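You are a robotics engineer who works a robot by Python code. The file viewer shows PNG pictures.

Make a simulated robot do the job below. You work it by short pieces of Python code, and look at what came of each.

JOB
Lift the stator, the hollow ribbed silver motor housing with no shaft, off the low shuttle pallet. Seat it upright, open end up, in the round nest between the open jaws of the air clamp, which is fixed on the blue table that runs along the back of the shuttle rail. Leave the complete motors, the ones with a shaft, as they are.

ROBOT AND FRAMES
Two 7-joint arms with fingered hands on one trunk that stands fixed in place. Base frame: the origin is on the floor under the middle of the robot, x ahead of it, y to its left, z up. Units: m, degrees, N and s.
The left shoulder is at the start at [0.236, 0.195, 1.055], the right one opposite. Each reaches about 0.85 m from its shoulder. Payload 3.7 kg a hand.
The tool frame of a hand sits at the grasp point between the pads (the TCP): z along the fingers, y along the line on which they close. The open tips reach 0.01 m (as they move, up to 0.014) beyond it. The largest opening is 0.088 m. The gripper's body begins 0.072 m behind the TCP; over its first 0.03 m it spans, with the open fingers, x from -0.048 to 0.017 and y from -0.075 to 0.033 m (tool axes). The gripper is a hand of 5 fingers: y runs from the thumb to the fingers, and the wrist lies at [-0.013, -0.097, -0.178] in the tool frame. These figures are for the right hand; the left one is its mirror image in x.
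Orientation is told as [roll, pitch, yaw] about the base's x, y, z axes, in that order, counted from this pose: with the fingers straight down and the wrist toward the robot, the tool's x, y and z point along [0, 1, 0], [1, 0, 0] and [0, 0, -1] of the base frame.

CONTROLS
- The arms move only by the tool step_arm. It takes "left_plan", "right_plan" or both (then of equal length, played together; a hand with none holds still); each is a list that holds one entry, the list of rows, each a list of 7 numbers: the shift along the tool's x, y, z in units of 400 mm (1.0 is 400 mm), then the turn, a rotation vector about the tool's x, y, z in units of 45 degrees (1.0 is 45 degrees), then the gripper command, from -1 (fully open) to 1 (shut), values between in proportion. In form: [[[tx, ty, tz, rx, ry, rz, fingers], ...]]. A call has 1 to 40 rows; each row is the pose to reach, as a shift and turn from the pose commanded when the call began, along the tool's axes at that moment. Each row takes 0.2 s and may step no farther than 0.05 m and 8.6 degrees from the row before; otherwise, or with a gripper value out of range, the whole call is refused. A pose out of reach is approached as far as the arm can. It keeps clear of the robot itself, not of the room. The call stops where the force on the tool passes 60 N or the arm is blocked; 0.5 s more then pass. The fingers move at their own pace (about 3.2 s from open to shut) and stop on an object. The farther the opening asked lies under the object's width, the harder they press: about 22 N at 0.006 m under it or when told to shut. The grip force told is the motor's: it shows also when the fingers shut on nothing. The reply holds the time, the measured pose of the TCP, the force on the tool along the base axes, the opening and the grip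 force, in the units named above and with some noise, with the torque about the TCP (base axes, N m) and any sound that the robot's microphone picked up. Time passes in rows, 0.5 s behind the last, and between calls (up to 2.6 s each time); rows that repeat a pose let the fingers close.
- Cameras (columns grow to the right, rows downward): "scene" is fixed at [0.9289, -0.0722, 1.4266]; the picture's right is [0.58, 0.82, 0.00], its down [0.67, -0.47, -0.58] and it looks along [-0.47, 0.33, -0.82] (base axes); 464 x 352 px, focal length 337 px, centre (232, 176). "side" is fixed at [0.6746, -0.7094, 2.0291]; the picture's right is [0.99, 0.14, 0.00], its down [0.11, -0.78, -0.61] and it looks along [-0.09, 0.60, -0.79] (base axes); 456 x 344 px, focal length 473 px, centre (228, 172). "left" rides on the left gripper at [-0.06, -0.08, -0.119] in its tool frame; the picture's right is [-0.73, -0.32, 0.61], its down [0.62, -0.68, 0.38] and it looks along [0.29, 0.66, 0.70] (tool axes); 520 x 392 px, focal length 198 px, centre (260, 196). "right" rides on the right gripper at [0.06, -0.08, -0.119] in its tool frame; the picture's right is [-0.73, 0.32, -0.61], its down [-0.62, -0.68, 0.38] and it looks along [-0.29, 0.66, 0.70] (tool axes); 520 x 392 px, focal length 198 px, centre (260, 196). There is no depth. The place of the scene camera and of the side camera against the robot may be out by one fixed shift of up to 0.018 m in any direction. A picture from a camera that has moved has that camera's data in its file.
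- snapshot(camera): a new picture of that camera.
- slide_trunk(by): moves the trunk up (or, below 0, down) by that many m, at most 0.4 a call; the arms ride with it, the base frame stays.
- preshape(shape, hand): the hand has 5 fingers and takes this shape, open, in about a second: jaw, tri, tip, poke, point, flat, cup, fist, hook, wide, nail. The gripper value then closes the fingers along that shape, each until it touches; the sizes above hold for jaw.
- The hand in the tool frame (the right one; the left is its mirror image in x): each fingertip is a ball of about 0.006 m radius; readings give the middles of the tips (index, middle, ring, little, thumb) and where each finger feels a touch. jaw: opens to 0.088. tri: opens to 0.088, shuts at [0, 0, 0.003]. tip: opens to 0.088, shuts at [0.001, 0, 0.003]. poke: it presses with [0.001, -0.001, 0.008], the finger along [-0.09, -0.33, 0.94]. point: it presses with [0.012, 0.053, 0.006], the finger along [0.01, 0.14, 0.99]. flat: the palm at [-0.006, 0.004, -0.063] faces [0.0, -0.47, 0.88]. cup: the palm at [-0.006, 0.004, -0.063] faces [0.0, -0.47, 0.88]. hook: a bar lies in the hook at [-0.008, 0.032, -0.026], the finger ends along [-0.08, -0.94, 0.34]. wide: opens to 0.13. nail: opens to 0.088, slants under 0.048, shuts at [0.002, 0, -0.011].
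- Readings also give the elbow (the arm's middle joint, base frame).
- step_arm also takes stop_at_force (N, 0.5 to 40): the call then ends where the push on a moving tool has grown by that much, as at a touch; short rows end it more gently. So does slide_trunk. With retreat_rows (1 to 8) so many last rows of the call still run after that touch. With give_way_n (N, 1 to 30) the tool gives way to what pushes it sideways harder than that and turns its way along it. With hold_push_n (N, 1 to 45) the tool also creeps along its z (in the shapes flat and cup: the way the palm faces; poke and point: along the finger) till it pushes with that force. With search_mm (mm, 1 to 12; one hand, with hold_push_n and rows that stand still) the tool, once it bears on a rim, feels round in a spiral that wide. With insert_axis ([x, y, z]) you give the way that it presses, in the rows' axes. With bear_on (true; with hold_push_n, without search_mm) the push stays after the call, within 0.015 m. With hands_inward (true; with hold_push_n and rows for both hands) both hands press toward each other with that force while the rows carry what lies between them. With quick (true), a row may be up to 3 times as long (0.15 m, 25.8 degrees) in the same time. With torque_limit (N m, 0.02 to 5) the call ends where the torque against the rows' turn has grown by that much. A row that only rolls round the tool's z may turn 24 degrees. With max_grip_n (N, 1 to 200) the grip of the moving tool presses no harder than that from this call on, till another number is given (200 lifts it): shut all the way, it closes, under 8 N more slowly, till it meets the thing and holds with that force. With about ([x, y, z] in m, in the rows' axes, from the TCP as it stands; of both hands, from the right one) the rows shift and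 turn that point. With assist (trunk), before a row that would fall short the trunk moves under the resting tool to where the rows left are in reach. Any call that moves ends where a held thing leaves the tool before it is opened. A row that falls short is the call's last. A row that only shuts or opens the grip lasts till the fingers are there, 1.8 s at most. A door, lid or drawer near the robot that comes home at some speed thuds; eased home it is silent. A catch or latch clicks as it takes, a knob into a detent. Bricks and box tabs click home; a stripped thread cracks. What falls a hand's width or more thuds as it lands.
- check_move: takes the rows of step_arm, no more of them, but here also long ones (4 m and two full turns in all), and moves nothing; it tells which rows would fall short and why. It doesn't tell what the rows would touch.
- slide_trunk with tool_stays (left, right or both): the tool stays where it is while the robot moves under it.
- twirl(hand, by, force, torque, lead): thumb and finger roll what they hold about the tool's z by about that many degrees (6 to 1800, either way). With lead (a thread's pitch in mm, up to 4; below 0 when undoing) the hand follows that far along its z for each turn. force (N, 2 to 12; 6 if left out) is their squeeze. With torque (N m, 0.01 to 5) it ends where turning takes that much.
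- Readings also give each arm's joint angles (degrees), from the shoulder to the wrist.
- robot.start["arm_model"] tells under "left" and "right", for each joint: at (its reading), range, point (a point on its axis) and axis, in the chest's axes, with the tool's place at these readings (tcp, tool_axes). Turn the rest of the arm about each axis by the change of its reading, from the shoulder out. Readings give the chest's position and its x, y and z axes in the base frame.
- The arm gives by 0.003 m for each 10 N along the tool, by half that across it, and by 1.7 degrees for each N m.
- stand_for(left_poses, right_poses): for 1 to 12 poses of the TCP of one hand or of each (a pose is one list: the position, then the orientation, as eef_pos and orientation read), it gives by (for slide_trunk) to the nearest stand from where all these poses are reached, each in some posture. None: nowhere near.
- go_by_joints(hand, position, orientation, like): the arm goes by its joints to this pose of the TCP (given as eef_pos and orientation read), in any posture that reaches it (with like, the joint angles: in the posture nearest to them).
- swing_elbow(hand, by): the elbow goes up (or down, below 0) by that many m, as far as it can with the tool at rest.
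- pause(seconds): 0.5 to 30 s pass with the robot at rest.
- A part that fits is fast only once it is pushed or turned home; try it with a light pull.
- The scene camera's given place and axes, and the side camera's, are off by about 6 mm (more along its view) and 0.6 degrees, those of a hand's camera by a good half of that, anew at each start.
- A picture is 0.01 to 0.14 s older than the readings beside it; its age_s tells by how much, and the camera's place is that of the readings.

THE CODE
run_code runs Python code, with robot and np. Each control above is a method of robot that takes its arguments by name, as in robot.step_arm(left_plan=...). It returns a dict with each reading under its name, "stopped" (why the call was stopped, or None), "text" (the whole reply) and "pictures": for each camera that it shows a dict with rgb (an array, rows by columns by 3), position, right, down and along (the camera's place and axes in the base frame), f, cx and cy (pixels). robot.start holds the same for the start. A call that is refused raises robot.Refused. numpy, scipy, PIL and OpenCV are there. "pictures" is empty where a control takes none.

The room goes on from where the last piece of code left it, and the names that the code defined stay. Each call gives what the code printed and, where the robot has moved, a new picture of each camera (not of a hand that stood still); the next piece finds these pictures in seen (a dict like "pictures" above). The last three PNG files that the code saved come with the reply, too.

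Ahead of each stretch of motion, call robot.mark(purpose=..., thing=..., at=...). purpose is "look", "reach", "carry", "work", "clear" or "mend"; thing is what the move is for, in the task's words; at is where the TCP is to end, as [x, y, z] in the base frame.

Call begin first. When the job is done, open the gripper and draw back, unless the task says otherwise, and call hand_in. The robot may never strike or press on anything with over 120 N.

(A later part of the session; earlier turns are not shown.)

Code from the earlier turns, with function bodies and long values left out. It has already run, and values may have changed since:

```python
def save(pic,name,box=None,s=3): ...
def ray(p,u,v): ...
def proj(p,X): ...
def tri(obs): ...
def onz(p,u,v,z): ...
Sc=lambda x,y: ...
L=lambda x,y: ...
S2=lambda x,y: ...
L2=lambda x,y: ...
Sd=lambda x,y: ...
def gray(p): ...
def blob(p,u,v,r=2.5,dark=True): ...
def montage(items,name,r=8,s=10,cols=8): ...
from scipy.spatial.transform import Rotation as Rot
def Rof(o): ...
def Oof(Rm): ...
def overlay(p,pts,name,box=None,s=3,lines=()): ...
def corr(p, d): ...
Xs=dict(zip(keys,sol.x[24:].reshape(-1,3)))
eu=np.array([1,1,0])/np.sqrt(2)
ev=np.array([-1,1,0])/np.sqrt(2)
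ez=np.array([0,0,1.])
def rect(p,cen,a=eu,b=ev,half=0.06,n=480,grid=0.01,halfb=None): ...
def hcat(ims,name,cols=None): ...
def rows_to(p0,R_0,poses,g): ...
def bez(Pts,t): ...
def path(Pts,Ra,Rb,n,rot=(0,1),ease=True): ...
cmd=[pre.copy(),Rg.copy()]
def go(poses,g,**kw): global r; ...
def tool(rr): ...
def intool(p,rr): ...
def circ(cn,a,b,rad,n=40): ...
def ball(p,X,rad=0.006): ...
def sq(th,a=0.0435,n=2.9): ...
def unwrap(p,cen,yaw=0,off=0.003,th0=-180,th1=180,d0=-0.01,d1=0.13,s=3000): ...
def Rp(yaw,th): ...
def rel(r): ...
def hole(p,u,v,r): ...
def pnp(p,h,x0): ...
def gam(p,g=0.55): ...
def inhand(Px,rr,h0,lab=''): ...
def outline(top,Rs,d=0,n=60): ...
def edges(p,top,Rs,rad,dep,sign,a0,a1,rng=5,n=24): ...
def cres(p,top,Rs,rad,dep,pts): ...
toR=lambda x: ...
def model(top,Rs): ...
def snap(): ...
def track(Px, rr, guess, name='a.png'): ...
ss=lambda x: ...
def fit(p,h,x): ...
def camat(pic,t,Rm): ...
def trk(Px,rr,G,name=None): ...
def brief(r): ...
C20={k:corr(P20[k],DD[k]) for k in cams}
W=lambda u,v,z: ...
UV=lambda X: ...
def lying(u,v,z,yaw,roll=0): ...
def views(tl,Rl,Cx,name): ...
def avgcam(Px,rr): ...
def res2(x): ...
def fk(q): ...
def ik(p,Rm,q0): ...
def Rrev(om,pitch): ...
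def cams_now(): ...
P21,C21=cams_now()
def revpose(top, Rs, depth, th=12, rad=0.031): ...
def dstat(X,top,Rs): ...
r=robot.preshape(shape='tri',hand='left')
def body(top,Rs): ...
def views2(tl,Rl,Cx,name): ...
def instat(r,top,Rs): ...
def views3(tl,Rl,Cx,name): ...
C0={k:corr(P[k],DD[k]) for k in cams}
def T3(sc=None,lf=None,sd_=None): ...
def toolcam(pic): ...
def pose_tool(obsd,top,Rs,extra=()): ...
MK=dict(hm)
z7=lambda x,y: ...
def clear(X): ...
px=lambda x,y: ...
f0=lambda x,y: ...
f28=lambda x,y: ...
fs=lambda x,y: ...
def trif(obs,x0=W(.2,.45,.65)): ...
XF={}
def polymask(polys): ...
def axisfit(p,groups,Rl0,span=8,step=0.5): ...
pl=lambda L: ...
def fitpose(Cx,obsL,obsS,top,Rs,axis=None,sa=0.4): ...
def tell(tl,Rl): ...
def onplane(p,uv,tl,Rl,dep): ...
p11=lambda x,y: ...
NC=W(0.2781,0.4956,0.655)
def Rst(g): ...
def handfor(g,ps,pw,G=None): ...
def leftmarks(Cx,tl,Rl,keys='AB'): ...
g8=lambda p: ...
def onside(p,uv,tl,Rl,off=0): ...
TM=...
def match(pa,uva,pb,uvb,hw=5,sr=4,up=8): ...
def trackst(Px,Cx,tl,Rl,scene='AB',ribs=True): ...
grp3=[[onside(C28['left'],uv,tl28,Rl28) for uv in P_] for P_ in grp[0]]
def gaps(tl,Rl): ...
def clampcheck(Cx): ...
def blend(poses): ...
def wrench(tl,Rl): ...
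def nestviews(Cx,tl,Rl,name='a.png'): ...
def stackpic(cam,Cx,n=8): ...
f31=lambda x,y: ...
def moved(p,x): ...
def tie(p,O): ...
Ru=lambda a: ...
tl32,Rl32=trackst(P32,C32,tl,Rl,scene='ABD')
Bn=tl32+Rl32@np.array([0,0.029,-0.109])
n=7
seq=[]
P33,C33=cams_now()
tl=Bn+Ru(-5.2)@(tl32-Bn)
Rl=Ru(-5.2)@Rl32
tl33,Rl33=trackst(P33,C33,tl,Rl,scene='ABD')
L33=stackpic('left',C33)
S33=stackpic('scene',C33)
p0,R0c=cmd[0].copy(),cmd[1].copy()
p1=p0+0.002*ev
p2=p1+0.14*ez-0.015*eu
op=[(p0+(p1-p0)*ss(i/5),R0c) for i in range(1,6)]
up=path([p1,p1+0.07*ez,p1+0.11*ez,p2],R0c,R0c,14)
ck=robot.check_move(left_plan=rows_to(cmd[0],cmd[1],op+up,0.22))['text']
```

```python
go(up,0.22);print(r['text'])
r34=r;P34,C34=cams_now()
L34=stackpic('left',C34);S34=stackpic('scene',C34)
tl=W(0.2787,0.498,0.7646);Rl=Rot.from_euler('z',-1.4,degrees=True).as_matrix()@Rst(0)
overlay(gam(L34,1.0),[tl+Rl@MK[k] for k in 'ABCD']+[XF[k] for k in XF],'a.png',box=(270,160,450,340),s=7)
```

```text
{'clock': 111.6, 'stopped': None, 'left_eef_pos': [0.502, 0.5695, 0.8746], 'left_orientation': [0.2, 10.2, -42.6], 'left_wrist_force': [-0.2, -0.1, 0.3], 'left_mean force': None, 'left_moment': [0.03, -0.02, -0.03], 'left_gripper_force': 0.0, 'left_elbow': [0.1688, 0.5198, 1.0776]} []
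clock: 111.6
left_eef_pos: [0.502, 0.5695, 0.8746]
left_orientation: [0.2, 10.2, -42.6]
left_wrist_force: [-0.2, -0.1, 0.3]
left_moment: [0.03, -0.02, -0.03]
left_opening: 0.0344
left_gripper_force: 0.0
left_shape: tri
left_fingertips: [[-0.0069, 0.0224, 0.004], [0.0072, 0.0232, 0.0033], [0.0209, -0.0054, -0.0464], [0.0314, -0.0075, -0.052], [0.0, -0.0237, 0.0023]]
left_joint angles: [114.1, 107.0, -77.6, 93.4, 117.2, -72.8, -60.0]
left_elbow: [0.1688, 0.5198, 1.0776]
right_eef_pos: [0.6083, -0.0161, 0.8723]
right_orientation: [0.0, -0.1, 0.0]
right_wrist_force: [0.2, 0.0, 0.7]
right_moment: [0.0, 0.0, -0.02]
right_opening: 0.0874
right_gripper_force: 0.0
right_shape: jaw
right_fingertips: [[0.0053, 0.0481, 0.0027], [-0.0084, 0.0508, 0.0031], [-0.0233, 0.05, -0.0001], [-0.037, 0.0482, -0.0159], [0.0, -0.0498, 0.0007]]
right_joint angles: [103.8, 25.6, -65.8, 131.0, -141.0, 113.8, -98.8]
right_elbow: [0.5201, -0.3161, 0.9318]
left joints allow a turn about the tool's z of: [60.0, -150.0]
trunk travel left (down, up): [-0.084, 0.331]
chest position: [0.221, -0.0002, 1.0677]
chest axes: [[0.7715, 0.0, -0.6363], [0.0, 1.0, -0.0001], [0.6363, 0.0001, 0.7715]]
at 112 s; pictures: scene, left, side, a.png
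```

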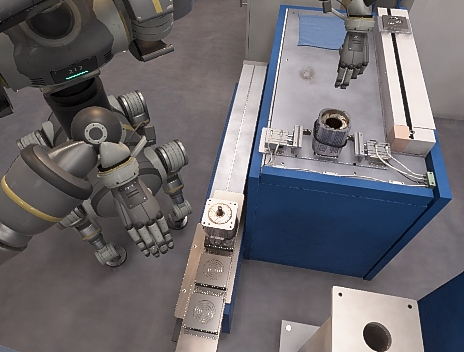

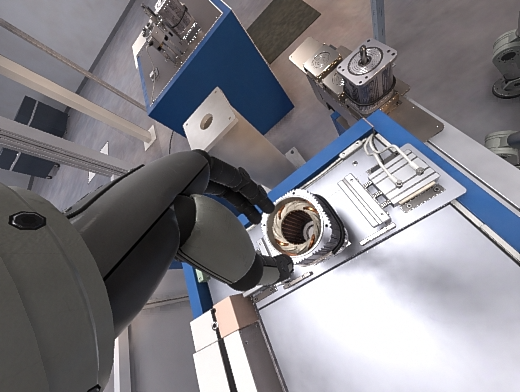

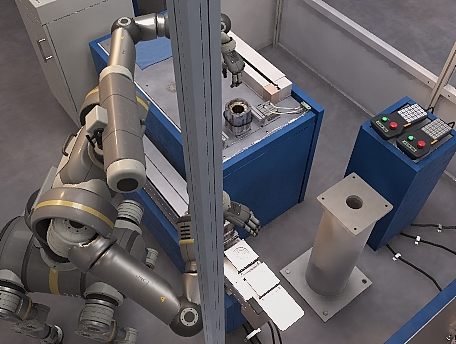

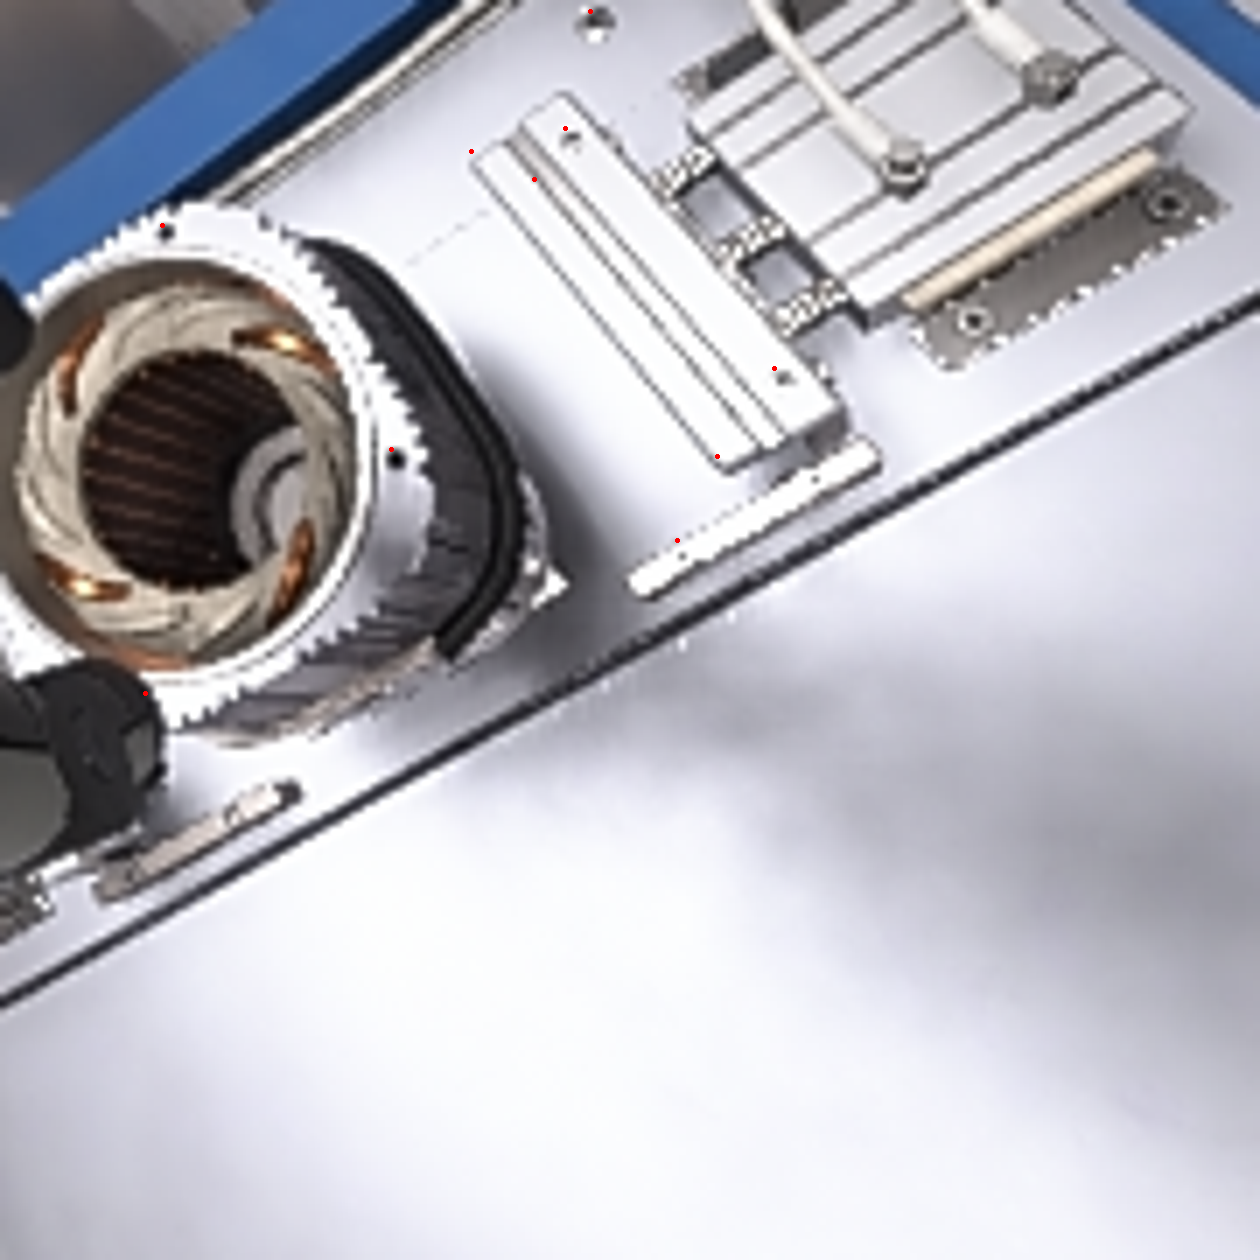

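```python
f33=lambda x,y:(270+x/8,85+y/8);f34=lambda x,y:(270+x/7,160+y/7)
T33=tie(L33,{'c1':f33(511,119),'ts':f33(645,227),'jh1':f33(591,331),'jh2':f33(991,716),'bs':f33(794,1080),'jc1':f33(420,394),'jc2':f33(872,895)})
T34=tie(L34,{'ts':f34(595,22),'jh1':f34(570,139),'jh2':f34(783,378),'bs':f34(683,554),'jc1':f34(472,163),'jc2':f34(725,469)})
H={}
for k,r3,r4,g4 in (('A',3,2,f34(165,232)),('B',4,2.5,f34(397,458))):
    o=[(T33,hole(L33,*proj(L33,tl33+Rl33@MK[k]),r3)),(T34,hole(L34,*g4,r4))]
    us=proj(S34,tl+Rl@MK[k]);hs=hole(S34,*us,1.2);print(k,np.round(hs-us,2))
    if np.linalg.norm(hs-us)<1: o.append((S34,hs))
    H[k],res=trif(o,tl+Rl@MK[k]);print(k,(UV(H[k])-UV(NC)).round(4),res.round(2),'centre offset',(UV(H[k]-Rl@MK[k])-UV(NC)).round(4))
print('AB',np.linalg.norm(H['A']-H['B']),'slope deg',np.degrees(np.arcsin((H['B']-H['A'])[2]/0.0616)))
gp=[[[tuple(proj(L33,tl33+Rl33@q)) for q in P3_] for P3_ in grp3]]
d,a,b,out=axisfit(T33,gp,Rst(0),span=4,step=0.5);print('rib lean from vertical',a,b)
tn=NC+0.1096*ez;D34=stackpic('side',C34);ims=[]
for p,hw in((S34,36),(D34,36),(T34,54)):
    u,v=proj(p,NC+0.05*ez).astype(int);ims.append(overlay(gam(p,.9),[tn+Rl@MK[k] for k in 'ABCD'],None,box=(u-hw,v-hw,u+hw,v+hw),s=432//hw,lines=model(tn,Rl)[:2]+[outline(tn,Rl,0.104)]))
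hcat(ims,'a.png',2)
hcat([overlay(p,[Xs[k] for k in ('m1','m2','m3','m4')],None,box=(170,90,450,350),s=3) for p in (C0['scene'],S34)],'b.png',2)
```

```text
cam corr [ 0.0012 -0.001  -0.0013] [ 0.   -0.14  0.01] [ 0.8  1.5 -0.3 -0.6 -0.5 -0.2 -1.3  0.3 -0.3 -1.8  1.5  0.6  0.4 -0.1  1.7 -1.4 -1.8  0.  -0.7  0. ]
cam corr [ 0.0004 -0.0006 -0.0001] [-0.26 -0.19 -0.13] [-0.2 -0.1  0.1 -0.  -1.   0.9  0.3 -0.6  1.5 -0.4 -0.6 -0.4  0.6 -0.8 -0.2 -1.3 -0.9 -0.6]
A [-0.02 -0.49]
A [-0.0236 -0.0337  0.1103] [-0.03 -0.2   0.04  0.39 -0.01  0.23] centre offset [0.0004 0.0027 0.1103]
B [1.86 2.34]
B [-0.0358  0.026   0.1095] [ 0. -0. -0.  0.] centre offset [0.0006 0.002  0.1095]
AB 0.0609350874787932 slope deg -0.743362376096087
rib lean from vertical 0.5 -1.0
at 112 s; pictures: a.png, b.png
```

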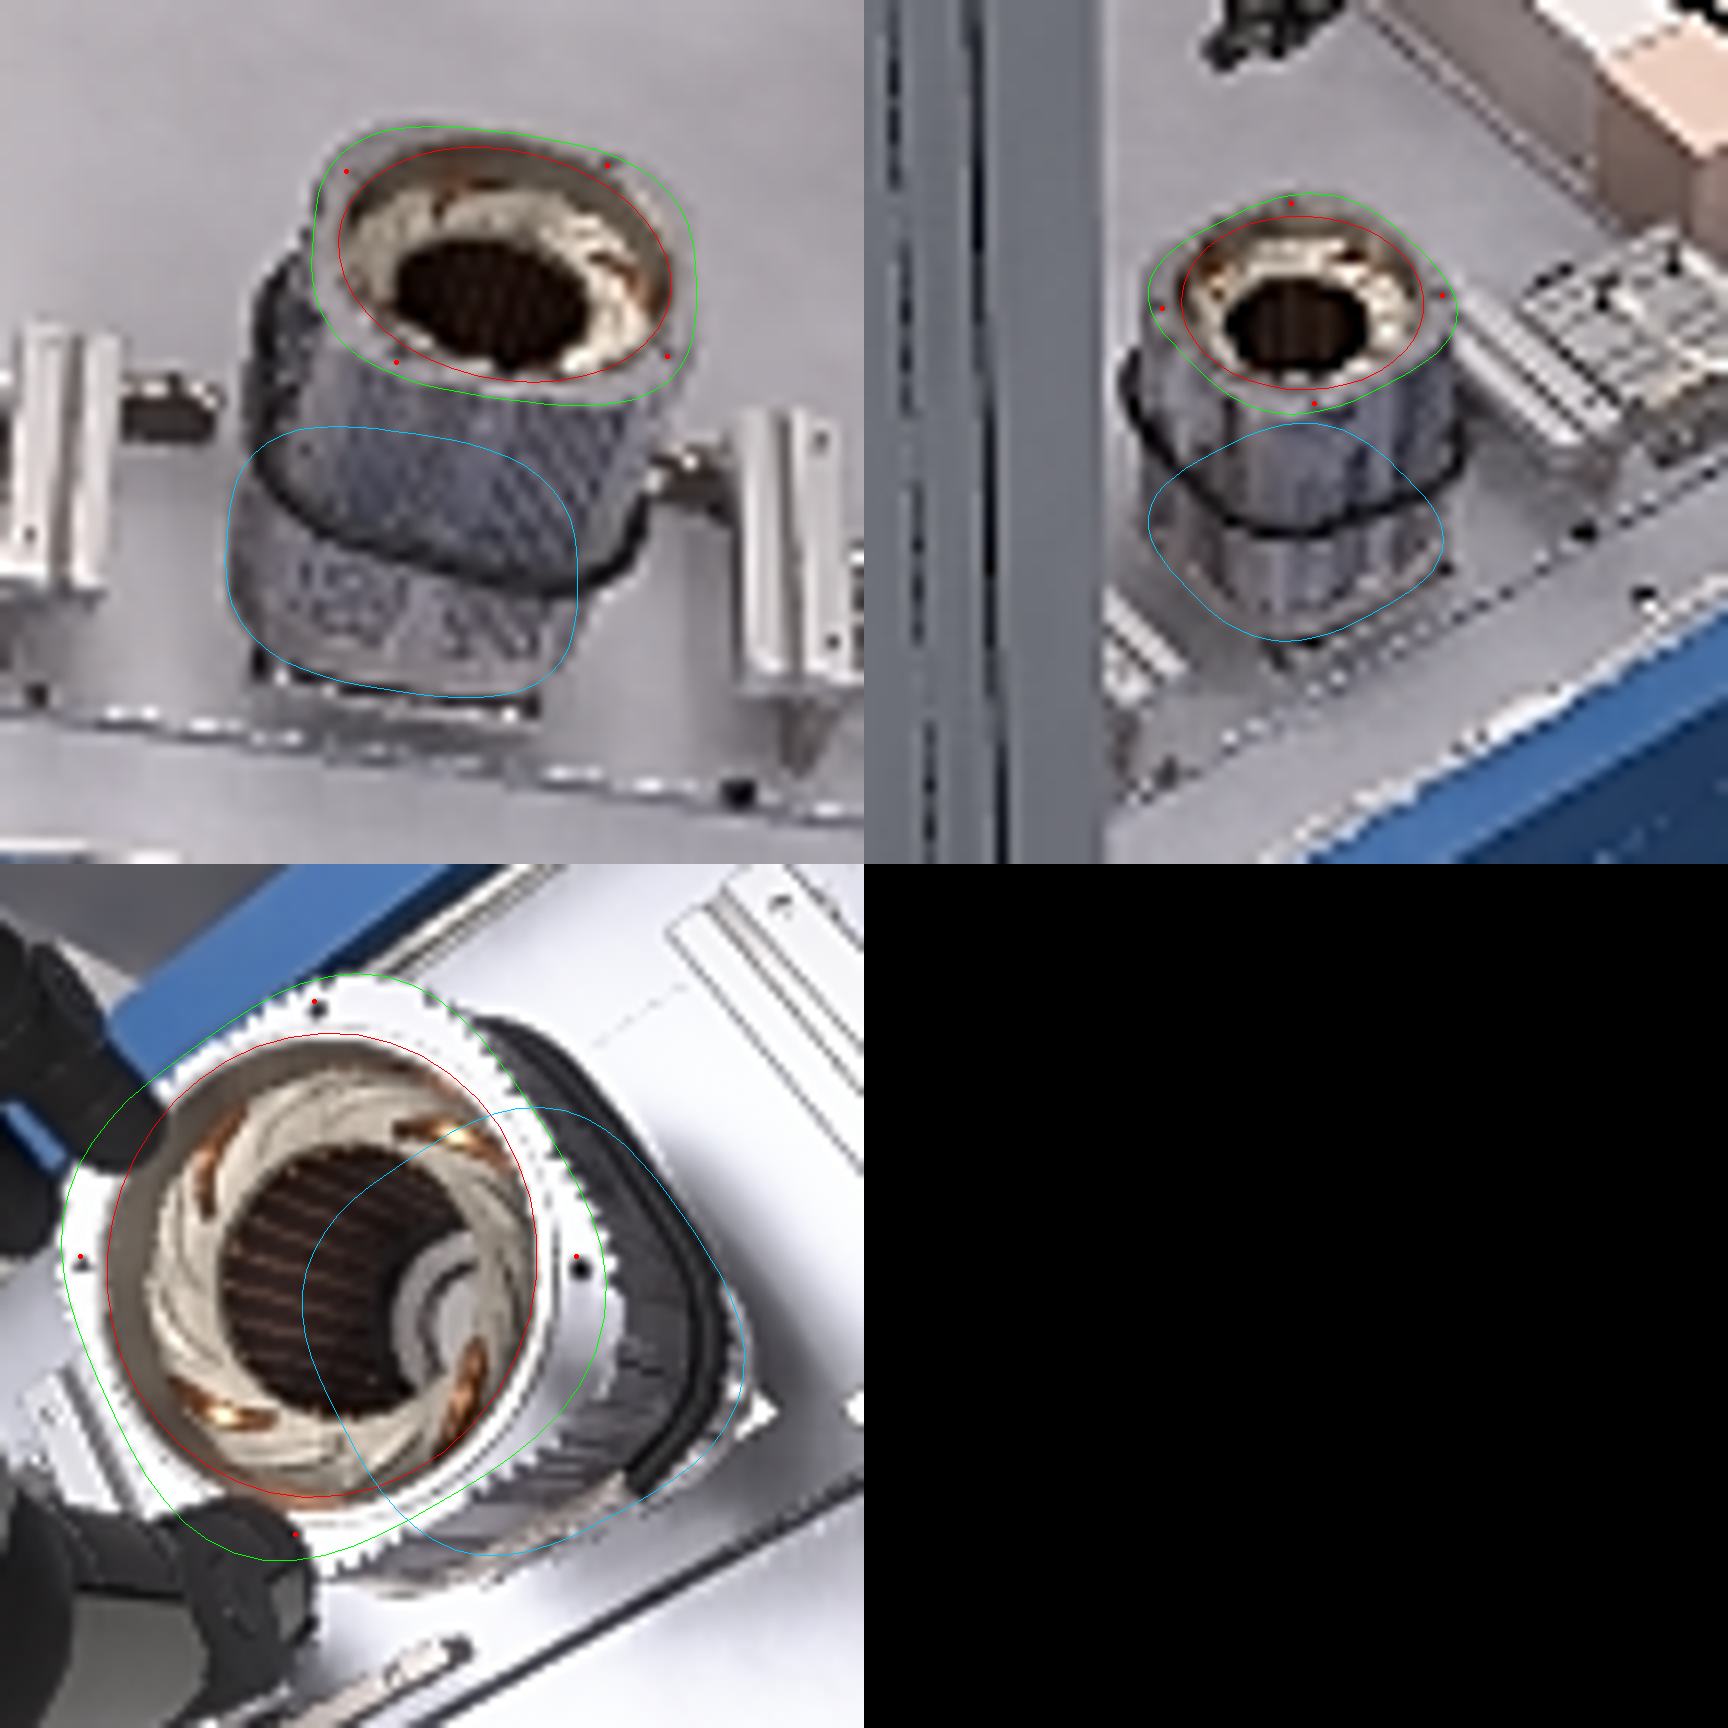

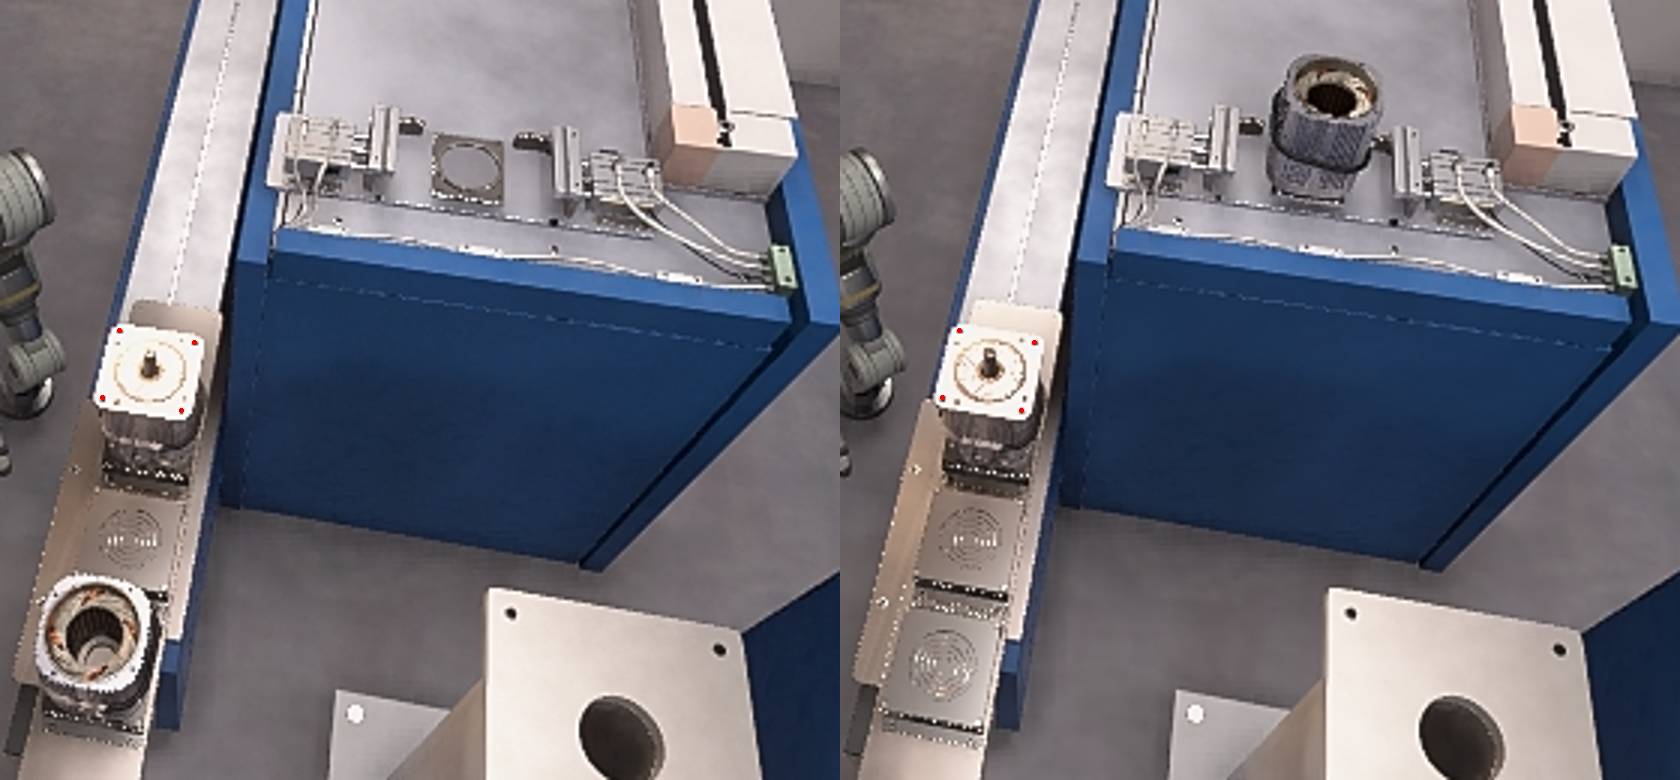

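```python
p0,R0c=cmd[0].copy(),cmd[1].copy();p3=p0+0.03*ez-0.05*eu
bk=path([p0,p0+0.025*ez-0.015*eu,p3],R0c,R0c,10)
ck=robot.check_move(left_plan=rows_to(cmd[0],cmd[1],bk,-1))['text'];print(ck)
if ck.startswith('every row'):
    robot.mark(purpose='clear',thing='stator',at=[float(a) for a in p3])
    go(bk,-1);print(r['left_opening'],r.get('left_touch'))
```

```text
every row is in reach
left fingertips at the last pose, as now bent (base frame): [[0.479, 0.515, 0.897], [0.488, 0.525, 0.897], [0.483, 0.549, 0.952], [0.49, 0.556, 0.958], [0.45, 0.551, 0.907]]
{'clock': 114.0, 'stopped': None, 'left_eef_pos': [0.4688, 0.5347, 0.9055], 'left_orientation': [0.2, 10.2, -42.6], 'left_wrist_force': [1.0, -0.2, 0.4], 'left_mean force': None, 'left_moment': [-0.03, -0.01, 0.04], 'left_gripper_force': 0.1, 'left_elbow': [0.1312, 0.5072, 1.0938]} []
0.0821 None
at 114 s; pictures: scene, left, side
```

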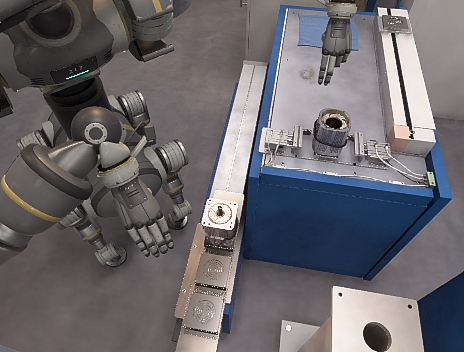

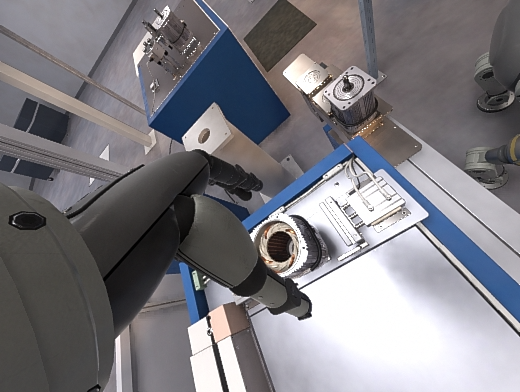

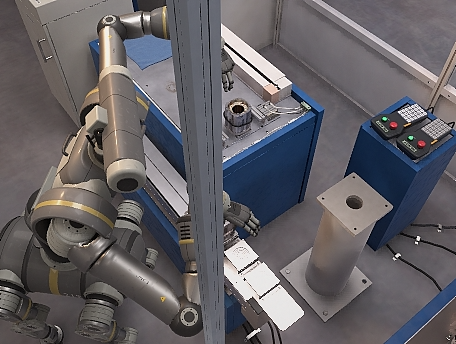

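Request:
hand_in()

```text
Handed in.
```

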